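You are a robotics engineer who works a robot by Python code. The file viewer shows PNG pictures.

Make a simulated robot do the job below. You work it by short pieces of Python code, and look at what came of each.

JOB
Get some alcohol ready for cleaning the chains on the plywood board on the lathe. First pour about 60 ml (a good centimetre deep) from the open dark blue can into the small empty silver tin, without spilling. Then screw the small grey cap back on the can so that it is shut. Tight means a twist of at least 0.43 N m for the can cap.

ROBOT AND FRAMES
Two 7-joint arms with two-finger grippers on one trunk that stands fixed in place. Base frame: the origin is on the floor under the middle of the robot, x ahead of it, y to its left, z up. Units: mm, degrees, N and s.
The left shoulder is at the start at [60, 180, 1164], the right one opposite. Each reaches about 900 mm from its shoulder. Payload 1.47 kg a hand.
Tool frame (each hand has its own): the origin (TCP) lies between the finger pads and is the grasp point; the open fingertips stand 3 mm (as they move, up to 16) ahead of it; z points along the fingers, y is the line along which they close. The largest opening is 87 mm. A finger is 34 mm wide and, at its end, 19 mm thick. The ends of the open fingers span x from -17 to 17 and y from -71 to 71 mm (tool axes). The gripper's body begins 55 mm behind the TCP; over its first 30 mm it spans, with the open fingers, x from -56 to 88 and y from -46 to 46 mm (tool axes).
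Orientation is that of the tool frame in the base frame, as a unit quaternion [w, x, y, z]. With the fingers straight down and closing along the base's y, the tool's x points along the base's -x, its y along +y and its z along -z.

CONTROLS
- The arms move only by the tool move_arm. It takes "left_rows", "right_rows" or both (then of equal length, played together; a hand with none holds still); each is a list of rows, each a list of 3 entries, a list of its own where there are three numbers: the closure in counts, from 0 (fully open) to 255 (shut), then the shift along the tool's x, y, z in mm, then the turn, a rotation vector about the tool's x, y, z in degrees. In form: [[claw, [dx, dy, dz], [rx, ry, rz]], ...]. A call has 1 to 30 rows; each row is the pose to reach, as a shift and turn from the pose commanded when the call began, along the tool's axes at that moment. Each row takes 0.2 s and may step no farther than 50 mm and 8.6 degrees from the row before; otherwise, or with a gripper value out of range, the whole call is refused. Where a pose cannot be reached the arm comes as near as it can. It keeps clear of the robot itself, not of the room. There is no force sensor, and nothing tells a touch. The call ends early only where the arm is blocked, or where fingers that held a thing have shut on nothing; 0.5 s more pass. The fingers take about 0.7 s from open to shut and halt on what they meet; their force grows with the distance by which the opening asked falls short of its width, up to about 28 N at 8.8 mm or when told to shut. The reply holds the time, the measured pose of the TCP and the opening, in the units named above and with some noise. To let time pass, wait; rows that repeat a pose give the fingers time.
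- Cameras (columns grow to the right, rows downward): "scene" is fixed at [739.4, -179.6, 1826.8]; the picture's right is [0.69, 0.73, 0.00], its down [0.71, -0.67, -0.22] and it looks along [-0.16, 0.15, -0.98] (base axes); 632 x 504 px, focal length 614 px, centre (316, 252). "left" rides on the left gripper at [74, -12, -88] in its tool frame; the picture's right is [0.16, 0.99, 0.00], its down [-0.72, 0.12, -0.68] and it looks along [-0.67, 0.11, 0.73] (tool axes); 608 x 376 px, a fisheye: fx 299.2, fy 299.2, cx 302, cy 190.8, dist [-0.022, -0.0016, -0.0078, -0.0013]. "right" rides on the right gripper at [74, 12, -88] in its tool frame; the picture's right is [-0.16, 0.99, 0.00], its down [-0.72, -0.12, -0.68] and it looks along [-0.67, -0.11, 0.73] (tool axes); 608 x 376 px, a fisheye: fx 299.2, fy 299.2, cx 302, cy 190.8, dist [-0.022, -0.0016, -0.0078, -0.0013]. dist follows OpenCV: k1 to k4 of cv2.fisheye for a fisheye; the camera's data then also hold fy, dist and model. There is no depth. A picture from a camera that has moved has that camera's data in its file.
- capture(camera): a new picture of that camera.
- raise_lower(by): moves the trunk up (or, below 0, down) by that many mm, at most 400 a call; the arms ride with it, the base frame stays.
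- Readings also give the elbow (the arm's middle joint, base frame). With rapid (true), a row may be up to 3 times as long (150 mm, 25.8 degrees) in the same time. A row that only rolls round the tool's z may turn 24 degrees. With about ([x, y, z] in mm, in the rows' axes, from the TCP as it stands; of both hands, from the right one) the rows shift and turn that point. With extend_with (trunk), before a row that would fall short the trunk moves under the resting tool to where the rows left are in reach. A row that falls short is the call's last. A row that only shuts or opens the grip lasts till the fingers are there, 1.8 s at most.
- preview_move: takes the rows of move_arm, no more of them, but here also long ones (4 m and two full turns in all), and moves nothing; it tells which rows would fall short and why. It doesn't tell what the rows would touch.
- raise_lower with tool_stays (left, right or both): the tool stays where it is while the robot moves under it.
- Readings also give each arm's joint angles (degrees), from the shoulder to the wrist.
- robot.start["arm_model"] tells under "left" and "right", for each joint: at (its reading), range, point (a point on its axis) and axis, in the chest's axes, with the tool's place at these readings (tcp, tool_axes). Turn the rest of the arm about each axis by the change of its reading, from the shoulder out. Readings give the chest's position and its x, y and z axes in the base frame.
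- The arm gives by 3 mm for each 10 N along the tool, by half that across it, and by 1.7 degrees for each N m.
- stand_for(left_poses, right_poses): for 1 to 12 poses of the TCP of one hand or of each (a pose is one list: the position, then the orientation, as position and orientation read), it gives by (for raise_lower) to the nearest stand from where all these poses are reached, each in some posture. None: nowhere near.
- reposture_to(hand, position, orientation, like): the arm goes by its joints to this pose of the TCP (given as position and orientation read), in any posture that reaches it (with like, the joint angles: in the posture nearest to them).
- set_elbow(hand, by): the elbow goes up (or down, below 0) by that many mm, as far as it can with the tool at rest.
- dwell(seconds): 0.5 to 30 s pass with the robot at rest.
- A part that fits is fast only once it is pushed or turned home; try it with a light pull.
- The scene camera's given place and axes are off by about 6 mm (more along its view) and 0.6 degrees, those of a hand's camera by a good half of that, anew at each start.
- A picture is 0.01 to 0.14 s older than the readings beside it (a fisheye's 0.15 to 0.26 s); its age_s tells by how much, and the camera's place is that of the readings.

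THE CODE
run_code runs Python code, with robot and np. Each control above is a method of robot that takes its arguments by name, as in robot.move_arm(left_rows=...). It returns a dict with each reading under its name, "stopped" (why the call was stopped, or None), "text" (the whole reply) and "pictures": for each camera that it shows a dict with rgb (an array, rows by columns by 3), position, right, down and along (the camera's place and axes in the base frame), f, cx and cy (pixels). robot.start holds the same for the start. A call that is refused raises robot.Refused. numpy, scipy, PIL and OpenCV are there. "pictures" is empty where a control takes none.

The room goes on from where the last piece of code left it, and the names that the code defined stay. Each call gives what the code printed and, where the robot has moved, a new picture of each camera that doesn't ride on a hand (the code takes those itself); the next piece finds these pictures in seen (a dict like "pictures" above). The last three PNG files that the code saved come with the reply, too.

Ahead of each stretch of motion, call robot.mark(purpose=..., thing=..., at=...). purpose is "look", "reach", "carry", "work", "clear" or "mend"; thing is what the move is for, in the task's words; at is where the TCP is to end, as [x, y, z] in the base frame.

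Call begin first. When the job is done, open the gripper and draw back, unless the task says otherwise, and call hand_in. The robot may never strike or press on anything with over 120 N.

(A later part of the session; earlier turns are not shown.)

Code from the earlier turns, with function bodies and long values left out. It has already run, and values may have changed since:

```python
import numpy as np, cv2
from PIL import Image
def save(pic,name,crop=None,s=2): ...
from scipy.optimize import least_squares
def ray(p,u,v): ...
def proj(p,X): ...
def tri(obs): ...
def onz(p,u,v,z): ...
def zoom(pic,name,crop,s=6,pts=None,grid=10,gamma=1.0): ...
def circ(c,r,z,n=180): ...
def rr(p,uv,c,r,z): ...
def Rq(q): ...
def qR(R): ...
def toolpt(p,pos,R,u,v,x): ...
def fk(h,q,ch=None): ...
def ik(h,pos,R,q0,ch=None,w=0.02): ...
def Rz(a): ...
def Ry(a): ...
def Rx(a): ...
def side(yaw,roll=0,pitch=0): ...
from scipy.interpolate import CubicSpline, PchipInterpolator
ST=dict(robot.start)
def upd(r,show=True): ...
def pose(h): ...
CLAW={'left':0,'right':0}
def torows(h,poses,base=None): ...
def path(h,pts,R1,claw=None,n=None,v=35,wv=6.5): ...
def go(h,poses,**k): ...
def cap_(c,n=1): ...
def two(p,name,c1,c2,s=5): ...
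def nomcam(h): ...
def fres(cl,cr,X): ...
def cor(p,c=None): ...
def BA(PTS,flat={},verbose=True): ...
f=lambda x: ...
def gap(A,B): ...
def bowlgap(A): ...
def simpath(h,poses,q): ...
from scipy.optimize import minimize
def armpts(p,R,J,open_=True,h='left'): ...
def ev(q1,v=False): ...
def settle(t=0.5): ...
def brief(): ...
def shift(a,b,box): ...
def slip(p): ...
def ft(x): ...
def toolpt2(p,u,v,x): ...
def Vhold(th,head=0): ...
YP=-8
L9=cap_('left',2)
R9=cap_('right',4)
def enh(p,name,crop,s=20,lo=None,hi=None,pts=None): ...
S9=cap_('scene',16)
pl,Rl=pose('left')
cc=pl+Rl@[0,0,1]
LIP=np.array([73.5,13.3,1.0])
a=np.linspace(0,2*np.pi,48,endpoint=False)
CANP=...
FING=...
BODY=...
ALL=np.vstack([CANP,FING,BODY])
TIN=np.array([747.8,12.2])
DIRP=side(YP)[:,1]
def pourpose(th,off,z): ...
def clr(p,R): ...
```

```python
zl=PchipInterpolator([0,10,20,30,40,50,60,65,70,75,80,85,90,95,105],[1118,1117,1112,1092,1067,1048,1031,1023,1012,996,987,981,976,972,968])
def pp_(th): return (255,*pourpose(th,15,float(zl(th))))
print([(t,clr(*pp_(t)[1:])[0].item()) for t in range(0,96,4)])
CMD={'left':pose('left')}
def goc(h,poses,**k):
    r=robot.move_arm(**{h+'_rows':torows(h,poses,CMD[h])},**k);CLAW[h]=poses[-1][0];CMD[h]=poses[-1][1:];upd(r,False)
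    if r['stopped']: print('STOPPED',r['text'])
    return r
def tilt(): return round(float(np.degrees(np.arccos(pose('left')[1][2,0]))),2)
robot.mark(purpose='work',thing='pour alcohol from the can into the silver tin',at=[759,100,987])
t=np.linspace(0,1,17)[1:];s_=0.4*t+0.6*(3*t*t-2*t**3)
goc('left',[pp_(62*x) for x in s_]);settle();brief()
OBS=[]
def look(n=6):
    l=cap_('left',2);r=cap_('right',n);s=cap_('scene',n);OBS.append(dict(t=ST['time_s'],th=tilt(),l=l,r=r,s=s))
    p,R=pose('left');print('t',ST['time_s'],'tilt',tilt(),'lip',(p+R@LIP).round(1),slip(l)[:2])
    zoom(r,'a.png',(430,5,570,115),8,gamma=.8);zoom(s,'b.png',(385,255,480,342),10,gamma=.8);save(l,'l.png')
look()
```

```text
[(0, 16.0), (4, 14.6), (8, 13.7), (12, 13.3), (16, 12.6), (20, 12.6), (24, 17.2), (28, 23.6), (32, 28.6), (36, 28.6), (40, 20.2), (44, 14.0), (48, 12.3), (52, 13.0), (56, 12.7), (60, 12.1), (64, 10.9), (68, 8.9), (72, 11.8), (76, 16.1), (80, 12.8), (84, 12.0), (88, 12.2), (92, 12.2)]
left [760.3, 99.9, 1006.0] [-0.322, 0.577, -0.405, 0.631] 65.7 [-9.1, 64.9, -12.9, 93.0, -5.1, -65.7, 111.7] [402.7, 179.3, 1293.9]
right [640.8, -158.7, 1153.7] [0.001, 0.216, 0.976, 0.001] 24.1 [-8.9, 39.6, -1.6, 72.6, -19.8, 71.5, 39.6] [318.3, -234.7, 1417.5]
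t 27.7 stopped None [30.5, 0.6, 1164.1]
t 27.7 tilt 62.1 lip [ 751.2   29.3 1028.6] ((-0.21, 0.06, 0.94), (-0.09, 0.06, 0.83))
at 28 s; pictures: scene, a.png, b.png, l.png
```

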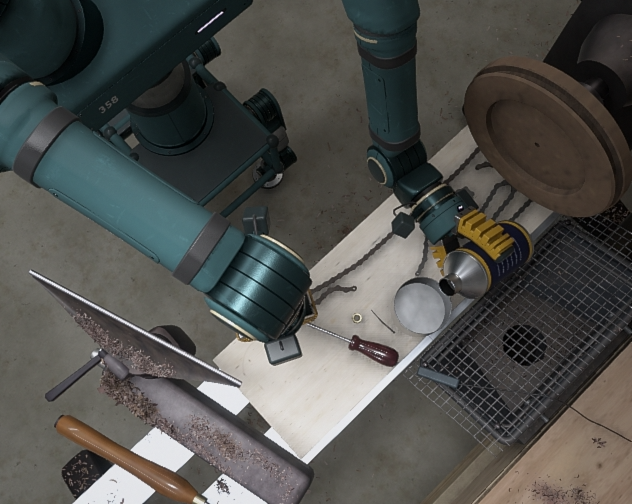

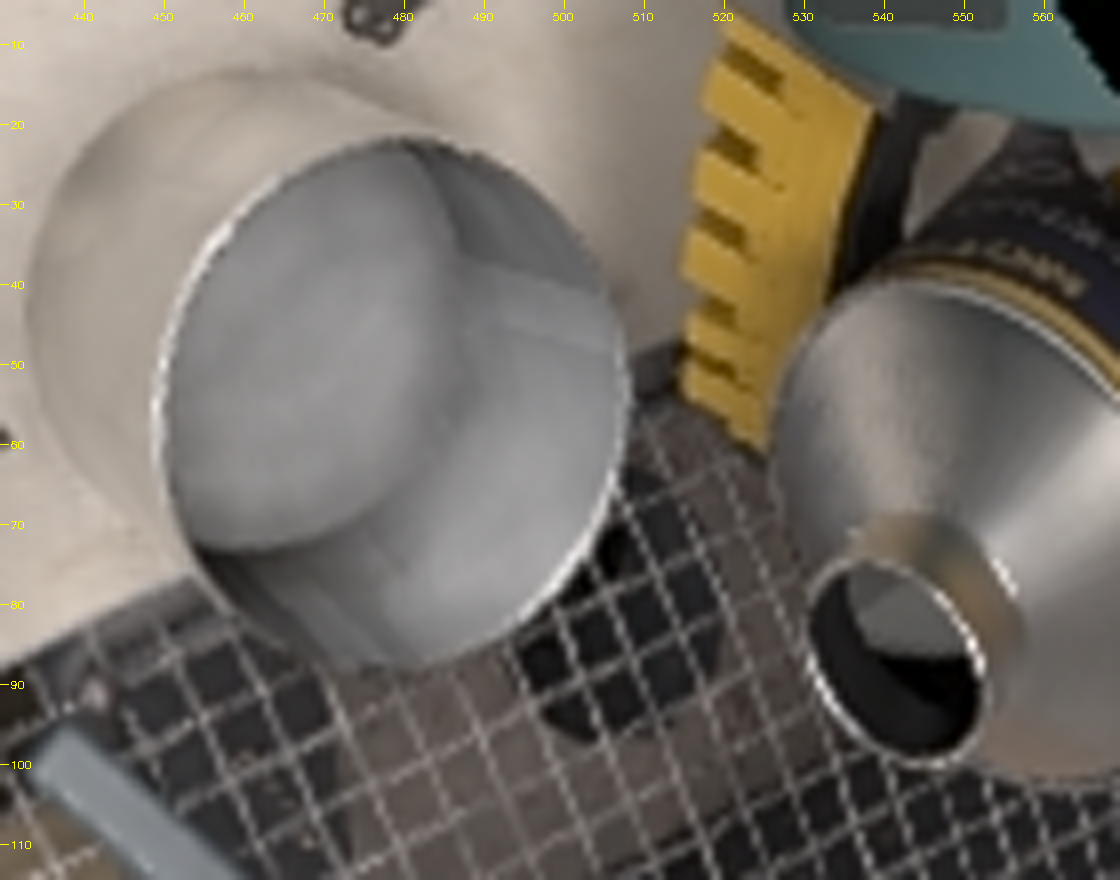

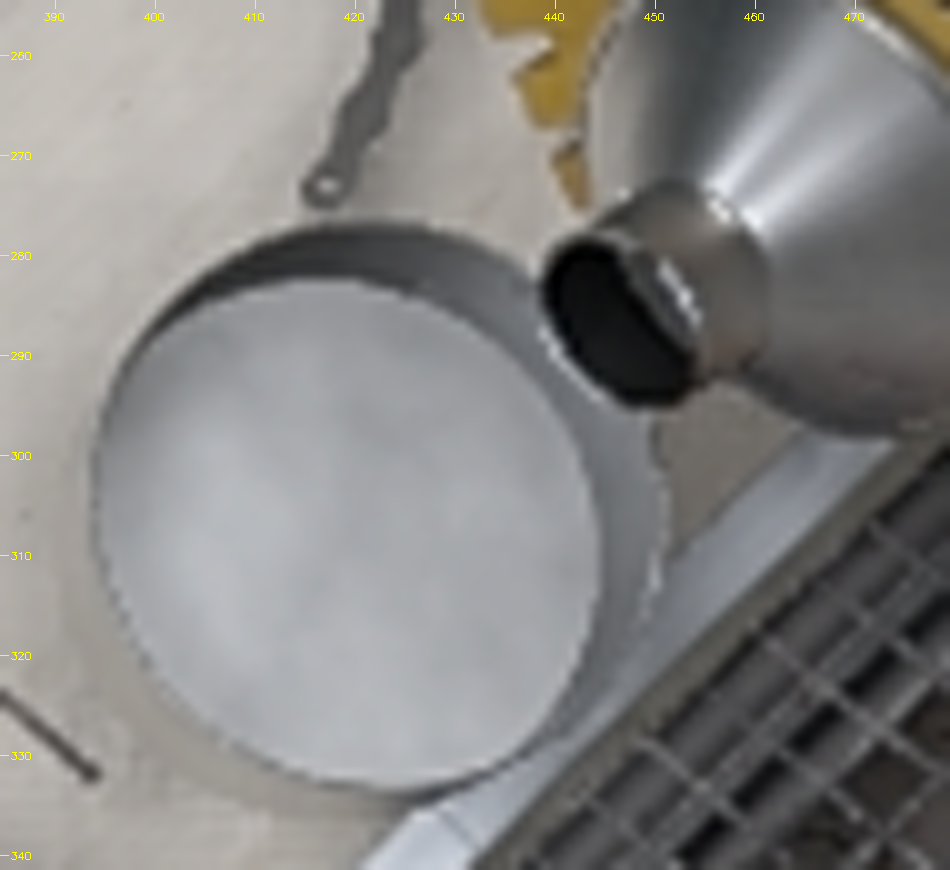

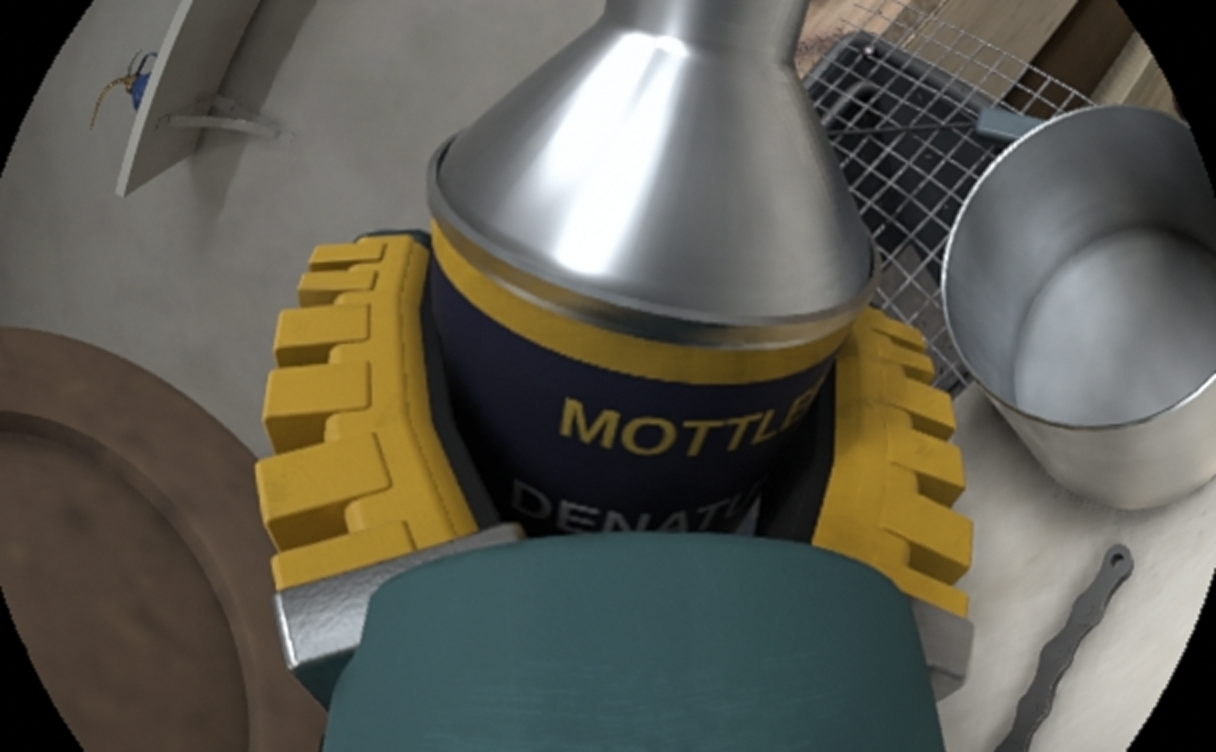

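```python
def rinner(x): return np.interp(x,[-81,33,59,74],[34.2,34.2,12.8,12.8])
hh=np.arange(-78.5,73.5,.5);rin=rinner(hh)
def Vlev(th,head):
    t=np.radians(th);a=12.8-((73.5-hh)*np.cos(t)+head)/np.sin(t);a=np.clip(a/rin,-1,1)
    return (rin**2*(np.arccos(a)-a*np.sqrt(1-a*a))).sum()*.5/1000
def mouthpts(p,R,x=73.5,r=13.3):
    a=np.linspace(0,2*np.pi,60);return np.c_[np.full(60,x),r*np.cos(a),1+r*np.sin(a)]@R.T+p
def hit(pic,u,v,p,R):
    o,d=ray(cor(pic),u,v);o2=R.T@(o-p);d2=R.T@d;t0=(73.5-o2[0])/d2[0]
    for t in np.arange(t0+.5,t0+150,.1):
        X=o2+t*d2
        if np.hypot(X[1],X[2]-1)>rinner(X[0]):break
    return X.round(1),round((o+t*d)[2]-(p+R@[73.5,12.8,1])[2],1)
p,R=pose('left');r=OBS[-1]['r']
m=proj(cor(r),mouthpts(p,R));print(m.min(0),m.max(0))
off=(m.min(0)+m.max(0))/2-np.array([541.4,87.4]);print(off)
for uv in[(540.5,86.2),(544,86.5),(548,86.5),(551,86)]:
    X,h=hit(r,*(np.array(uv)+off),p,R);print(uv,X,h,round(Vlev(62.1,h)))
print([(t,round(Vlev(t,0))) for t in range(60,92,2)])
zoom(r,'a.png',(520,60,570,110),18,gamma=.5,pts=np.r_[m-off,proj(cor(r),mouthpts(p,R,59,12.8))-off])
```

```text
[533.90764614  75.17428648] [556.52295911 100.86048493]
[3.81530263 0.61738571]
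(540.5, 86.2) [26.1 19.9 28.8] -28.3 246
(544, 86.5) [20.8 17.  30.7] -28.2 247
(548, 86.5) [14.6 13.6 32.4] -28.1 248
(551, 86) [ 9.2 11.2 33.3] -28.5 245
[(60, 422), (62, 414), (64, 405), (66, 395), (68, 383), (70, 369), (72, 351), (74, 329), (76, 305), (78, 279), (80, 252), (82, 225), (84, 198), (86, 171), (88, 145), (90, 119)]
at 28 s; pictures: a.png
```

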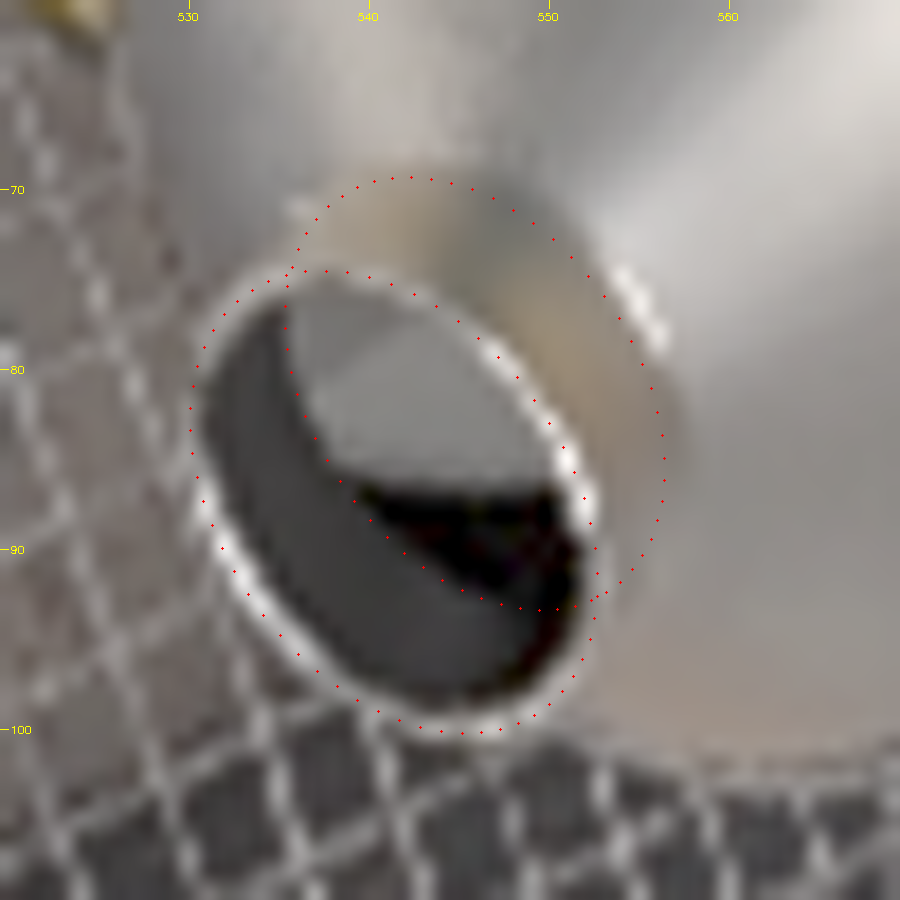

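```python
goc('left',[pp_(x) for x in (63.5,66,68.5,71,73.3,75.3,76.8,77.7,78)]);settle(.8);look()
```

```text
t 31.1 tilt 77.93 lip [750.3  27.6 990.6] ((-0.23, 0.05, 0.93), (-0.11, 0.08, 0.84))
at 31 s; pictures: scene, a.png, b.png, l.png
```

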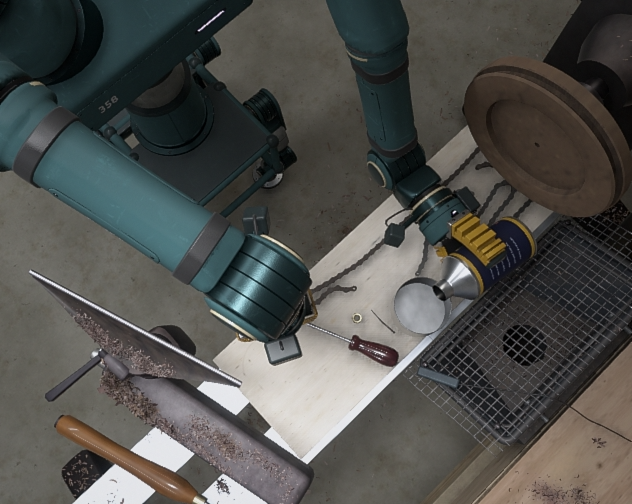

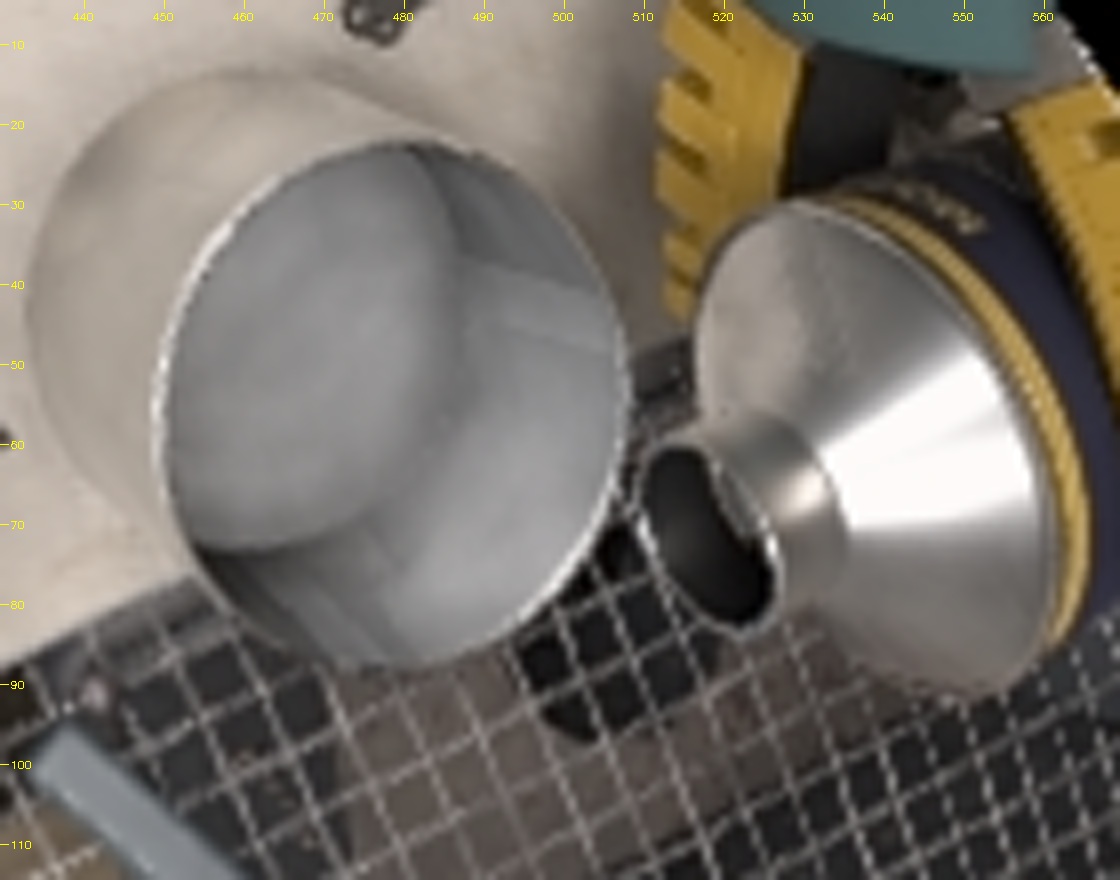

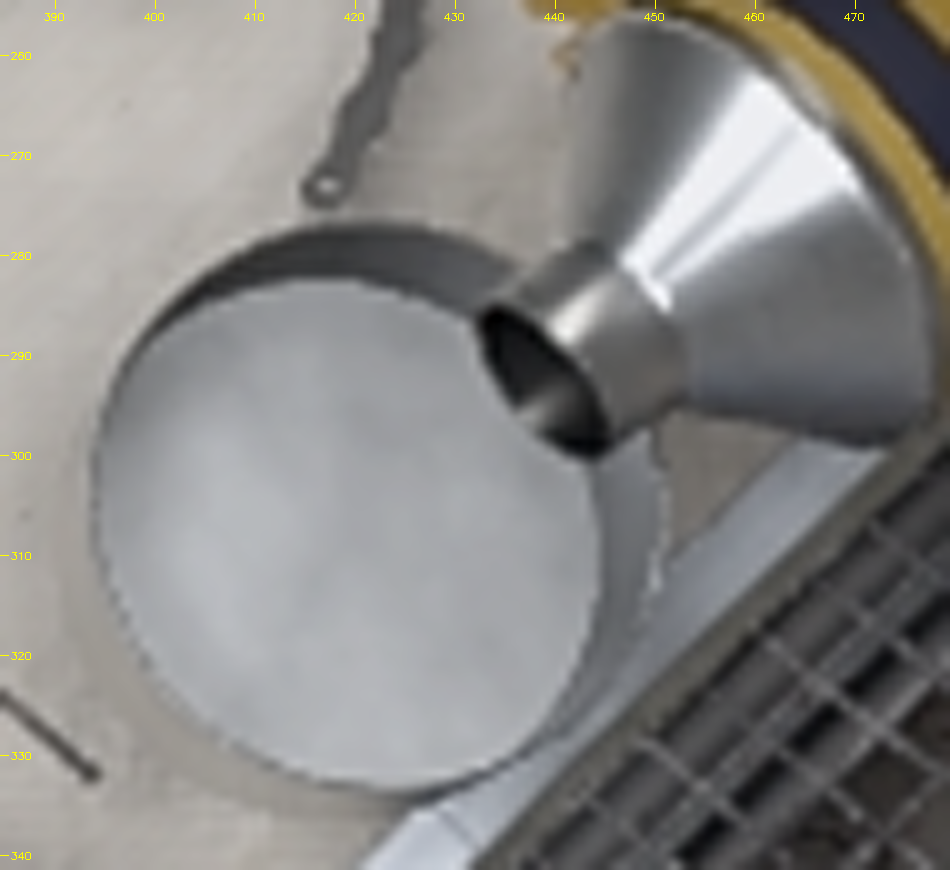

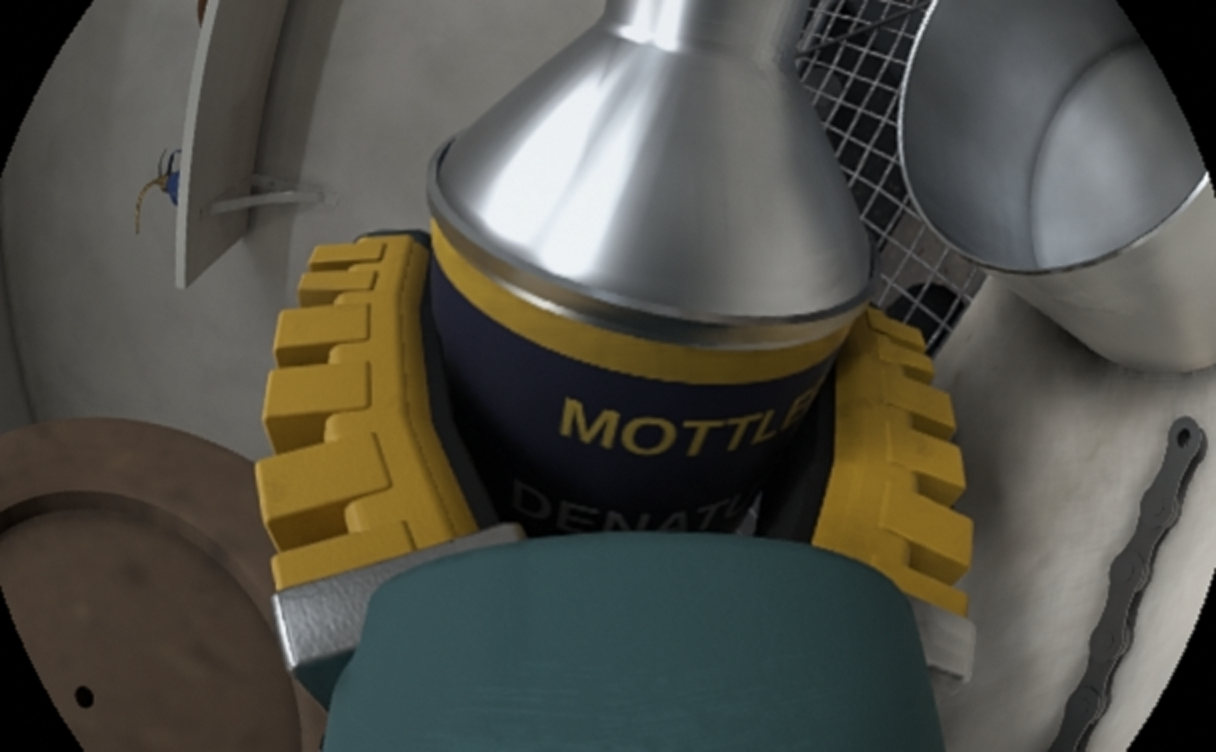

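```python
goc('left',[pp_(x) for x in (78.7,79.6,80.5,81.3,82,82.5)]);settle(1.0);look()
```

```text
t 33.9 tilt 82.76 lip [750.7  27.3 984.2] ((-0.24, 0.04, 0.92), (-0.1, 0.1, 0.84))
at 41 s; pictures: scene, a.png, b.png, l.png
```

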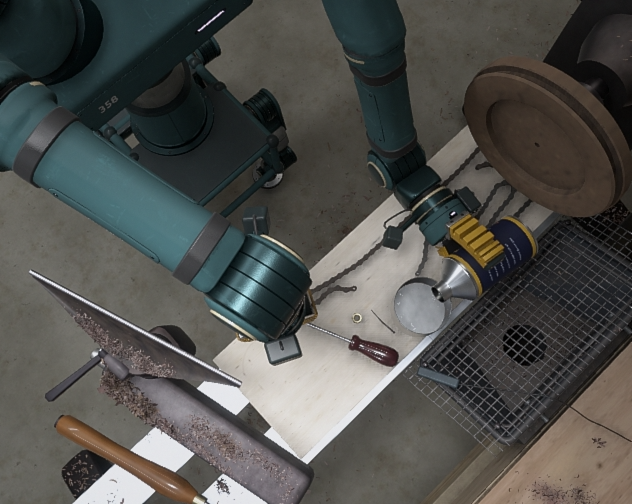

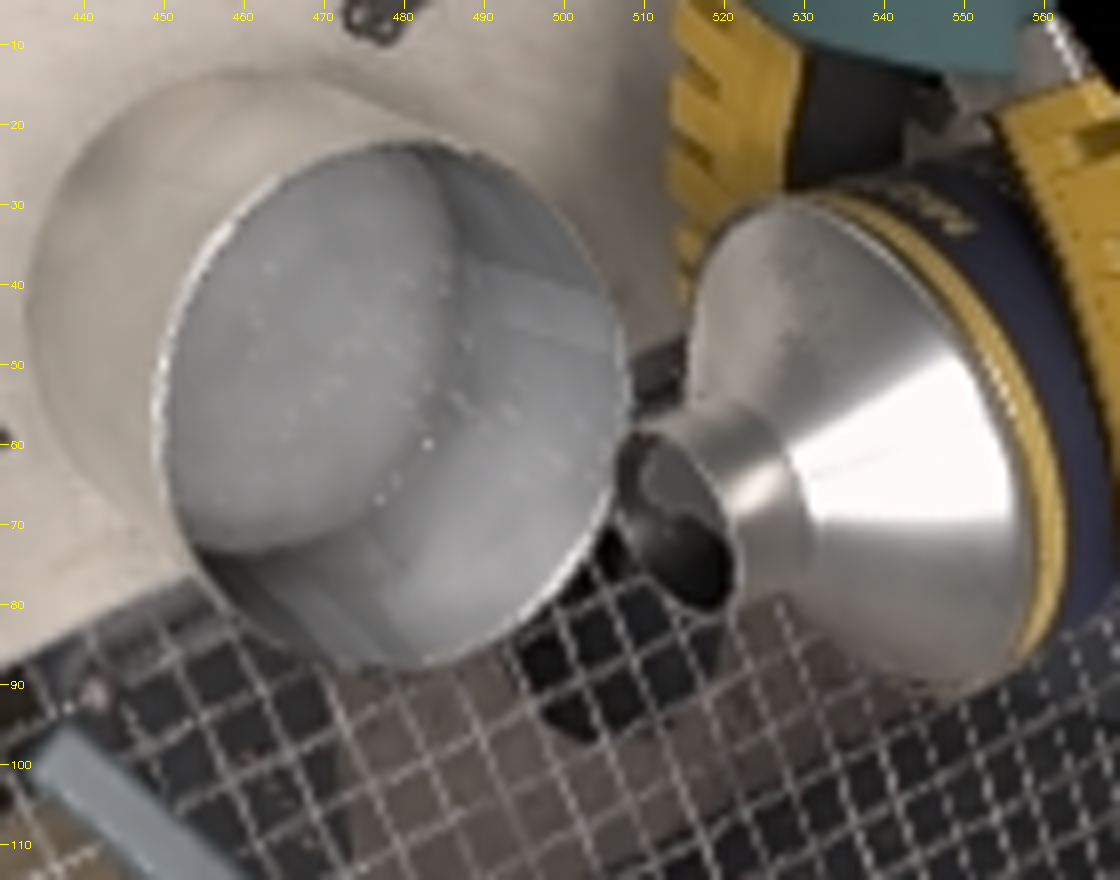

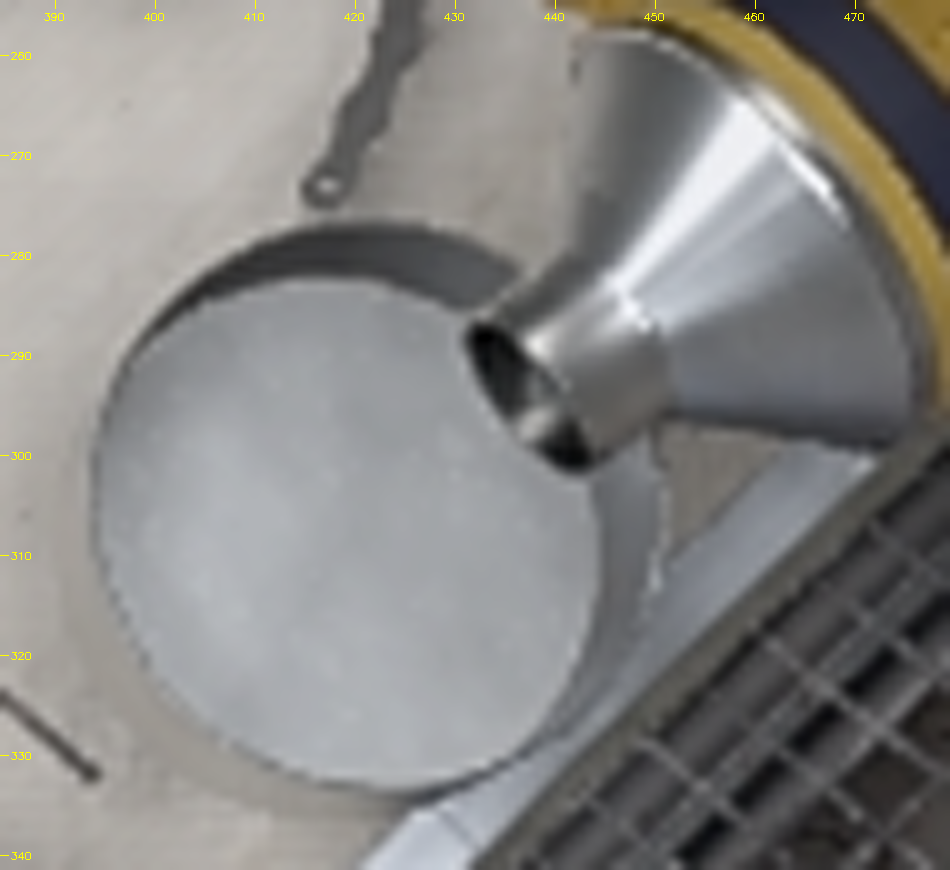

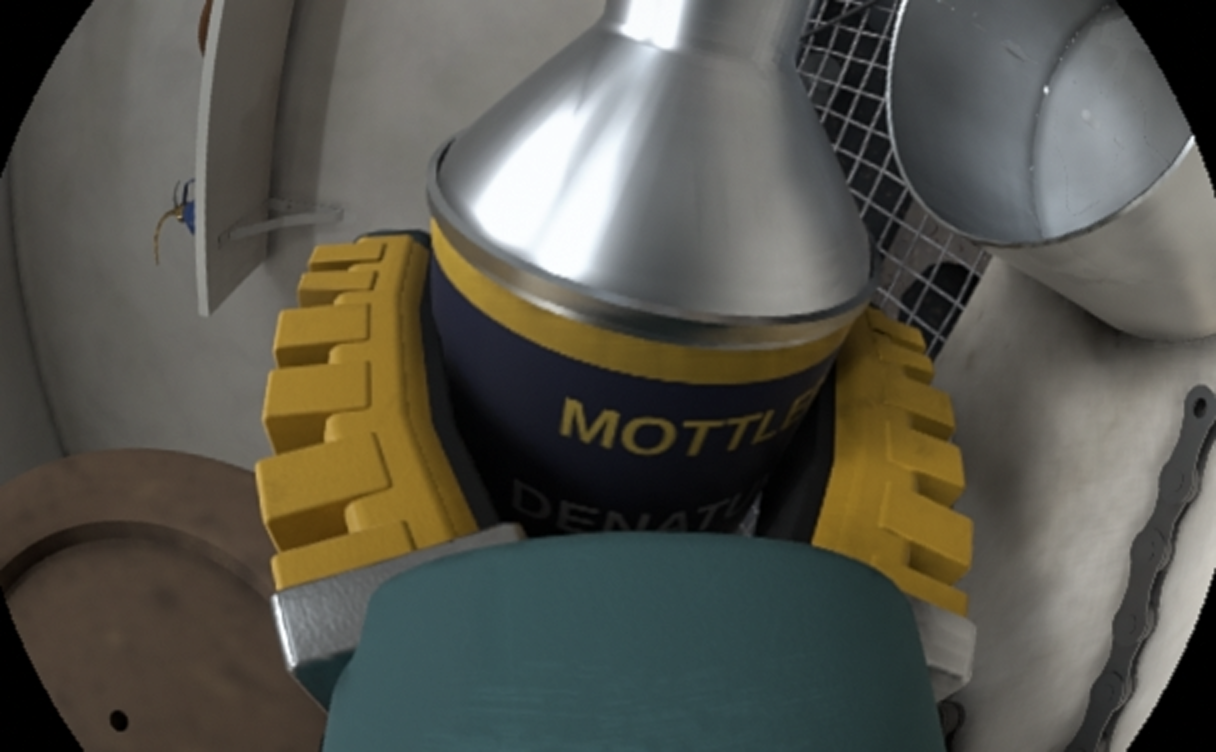

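```python
settle()
def look(n=3):
    l=cap_('left',n);r=cap_('right',n);s=cap_('scene',n);OBS.append(dict(t=ST['time_s'],th=tilt(),l=l,r=r,s=s))
    p,R=pose('left');print('t',ST['time_s'],'tilt',tilt(),'lip',(p+R@LIP).round(1),slip(l)[:2])
    enh(r,'a.png',(440,15,540,95),11,20,170);enh(l,'l.png',(430,0,608,135),7,20,170)
look()
enh(OBS[1]['l'],'b.png',(430,0,608,145),7,20,170)
```

```text
t 44.9 tilt 82.76 lip [750.7  27.3 984.2] ((-0.26, -0.0, 0.92), (-0.09, 0.07, 0.85))
at 45 s; pictures: scene, a.png, l.png, b.png
```

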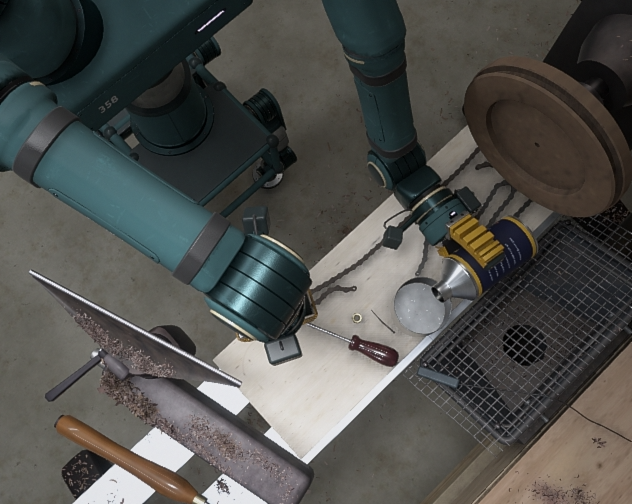

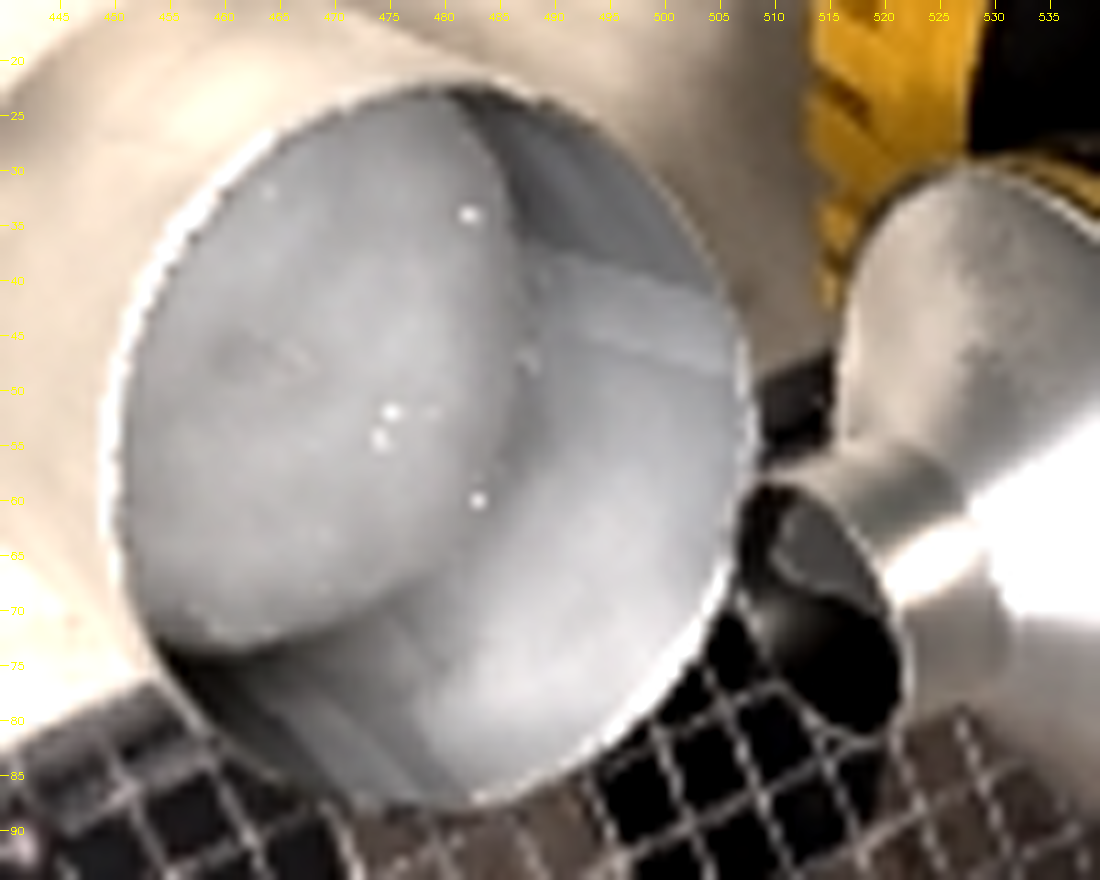

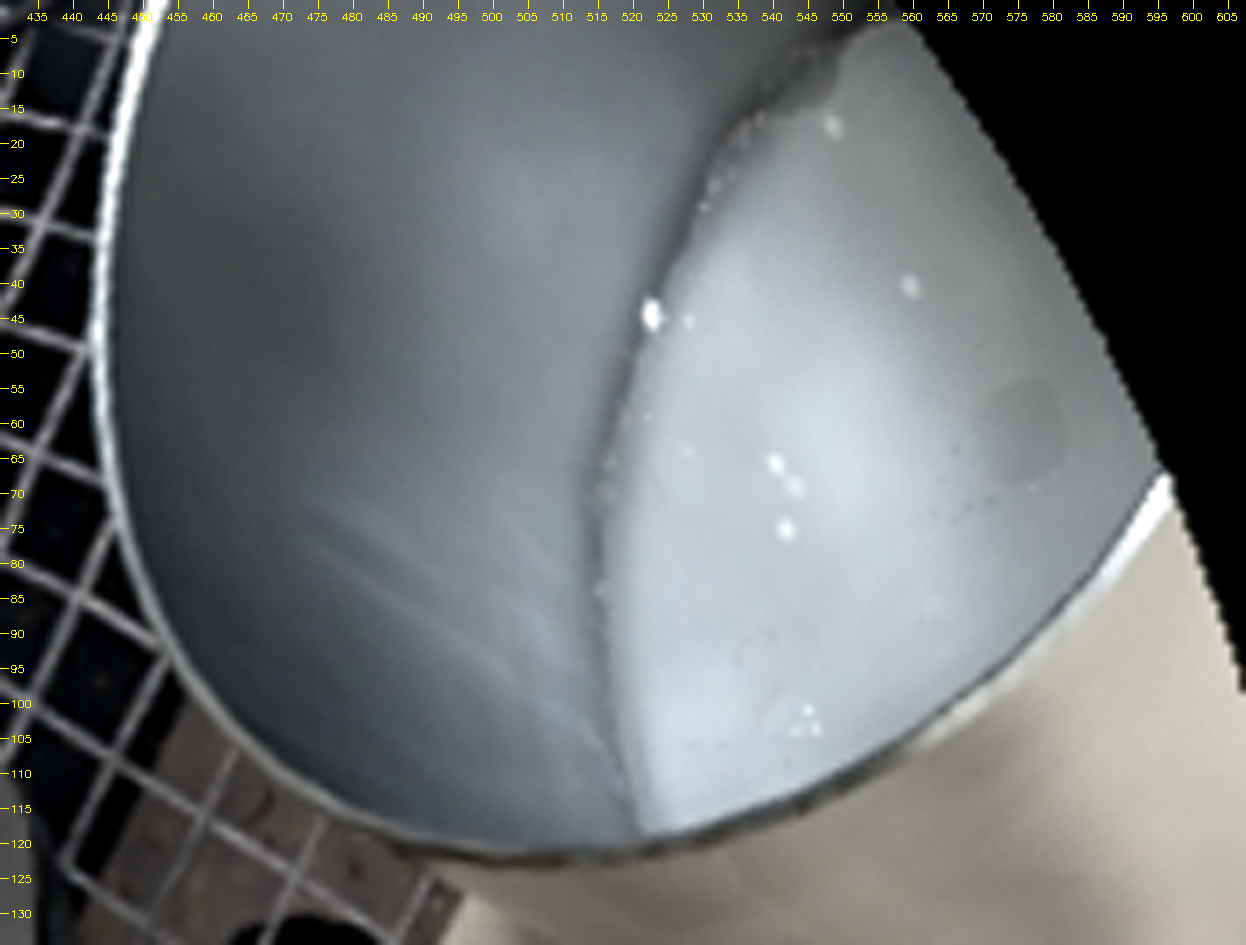

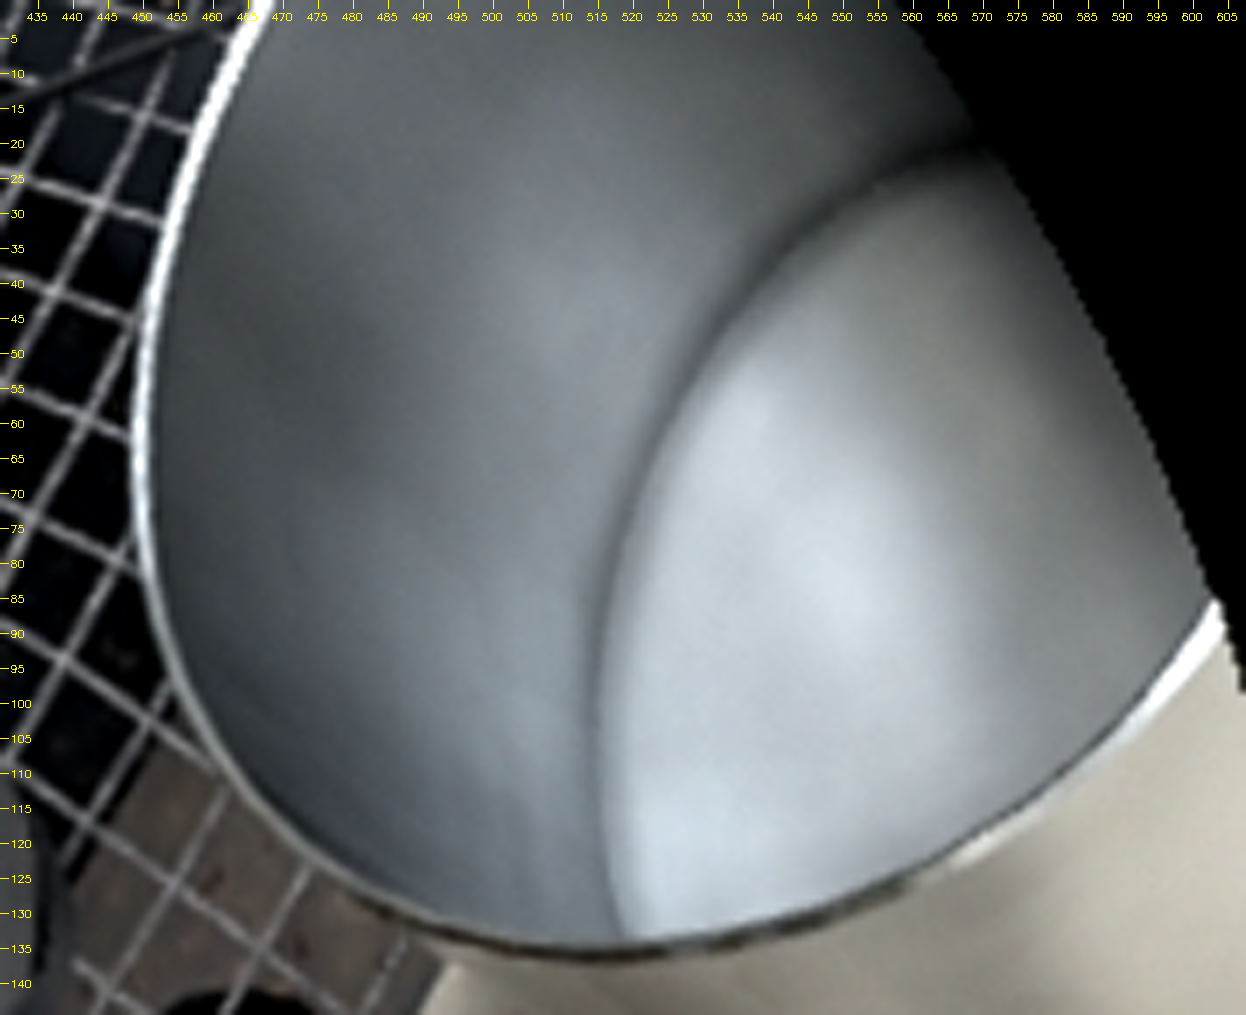

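```python
from scipy.ndimage import map_coordinates, gaussian_filter
rimA=[(465.5,3),(457,20),(451.5,42),(449.5,63),(452,87),(459.5,106),(475,123),(495,133),(515,135.5),(540,132),(570,120),(590,103),(602,87)]
rimB=[(451,3),(445.5,22),(443.5,47),(446,72),(454,93),(470,110),(490,119.5),(510,121),(535,116),(565,101),(585,83),(595.5,69)]
for o,rm in((OBS[1],rimA),(OBS[3],rimB)):
    s=least_squares(lambda x:rr(o['l'],rm,x[:2],41.7,x[2]),[748,12,947]);print(s.x.round(1),s.fun.round(1));o['c']=s.x
def fitrim(pic,x0,r=41.7,freez=False):
    g=pic['rgbf'].mean(2);ridge=np.abs(gaussian_filter(g,.7)-gaussian_filter(g,2.0));ridge=np.sqrt(gaussian_filter(ridge,.9));c=cor(pic)
    def sc(x):
        q=proj(c,circ(x,r,x[2] if freez else x0[2],240));ok=(q[:,1]>2)&(np.hypot(q[:,0]-302,q[:,1]-190.8)<312)
        return -map_coordinates(ridge,[q[ok,1],q[ok,0]],order=1).mean()
    best=min(([x0[0]+a,x0[1]+b,x0[2]] for a in np.arange(-3,3.1,.5) for b in np.arange(-3,3.1,.5)),key=sc)
    x=minimize(sc,best,method='Powell',bounds=[(b-1,b+1) for b in best]).x
    if not freez:x[2]=x0[2]
    return x
def unwrap(pic,c,a0,a1,r=41.3):
    A=np.radians(np.linspace(a1,a0,400));Z=np.arange(-22,-54,-.08)
    X=np.stack(np.broadcast_arrays(c[0]+r*np.cos(A)[None],c[1]+r*np.sin(A)[None],c[2]+Z[:,None]),-1)
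    q=proj(cor(pic),X.reshape(-1,3));im=np.stack([map_coordinates(pic['rgbf'][...,k],[q[:,1],q[:,0]],order=3) for k in range(3)],-1).reshape(len(Z),len(A),3)
    lo,hi=np.percentile(im,[3,97]);o=np.ascontiguousarray((np.clip((im-lo)/(hi-lo),0,1)*255).astype(np.uint8))
    for z in range(-52,-22,2):
        y=int((-22-z)/.08);cv2.line(o,(0,y),(8,y),(255,255,0),1);cv2.line(o,(196,y),(202,y),(255,255,0),1);cv2.putText(o,str(z),(10,y+4),0,.35,(255,255,0),1)
    return o
def sheet(idx):
    top=[];bot=[]
    for i in idx:
        o=OBS[i]
        if 'c' not in o:o['c']=fitrim(o['l'],OBS[3]['c'],freez=True)
        if 'cr' not in o:o['cr']=fitrim(o['r'],[747.8,12.2,946.8])
        print(i,o['c'].round(1),o['cr'].round(1))
        top.append(unwrap(o['l'],o['c'],-20,75));bot.append(unwrap(o['r'],o['cr'],-35,110))
    Image.fromarray(np.vstack([np.hstack(top),np.hstack(bot)])).save('u.png')
sheet([1,3])
```

```text
[748.2  12.9 949.3] [-0.3  0.6 -0.  -0.2 -0.1 -0.  -0.   0.1  0.  -0.   0.2 -0.  -0.2]
[748.1  12.9 949. ] [-0.5  0.3  0.   0.1  0.2 -0.1 -0.  -0.1 -0.2 -0.   0.1  0.2]
1 [748.2  12.9 949.3] [748.   10.8 946.8]
3 [748.1  12.9 949. ] [747.8  11.  946.8]
at 45 s; pictures: u.png
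```

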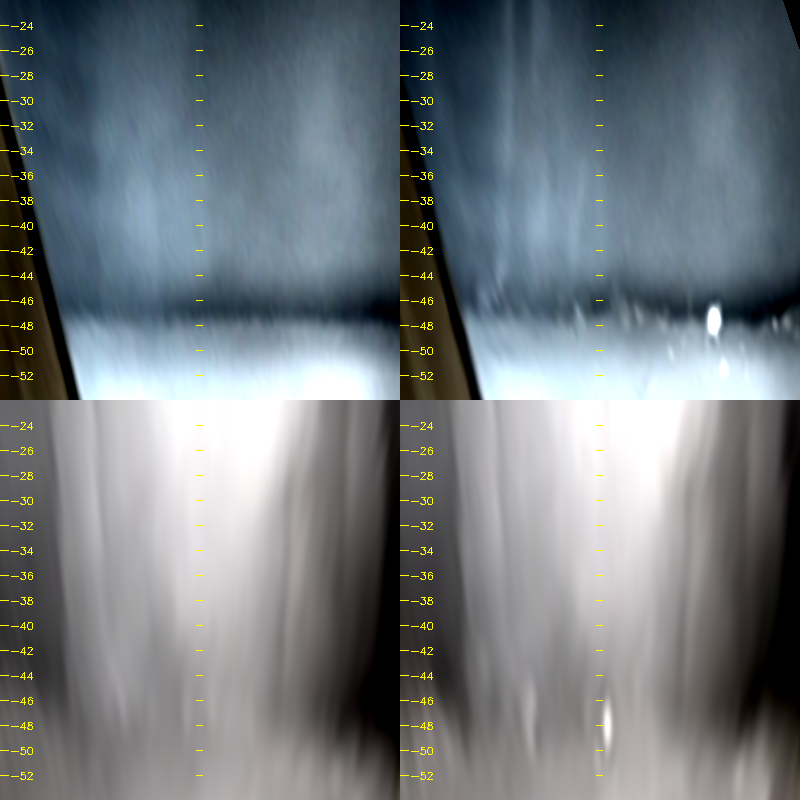

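```python
goc('left',[pp_(x) for x in (83,83.6,84.2,84.8,85.2)]);settle(.5)
m1=cap_('left');m2=cap_('right')
settle(5);look();sheet([1,3,4])
Image.fromarray(np.hstack([cv2.resize(m1['rgb'][0:190,380:608],None,fx=3,fy=3,interpolation=2),cv2.resize(m2['rgb'][0:114,420:560],None,fx=5,fy=5,interpolation=2)])).save('m.png')
```

```text
t 53.8 tilt 85.38 lip [751.   28.5 980.8] ((-0.28, -0.03, 0.91), (-0.08, 0.06, 0.84))
1 [748.2  12.9 949.3] [748.   10.8 946.8]
3 [748.1  12.9 949. ] [747.8  11.  946.8]
4 [747.9  13.4 949. ] [748.2  10.8 946.8]
at 59 s; pictures: scene, l.png, u.png, m.png
```

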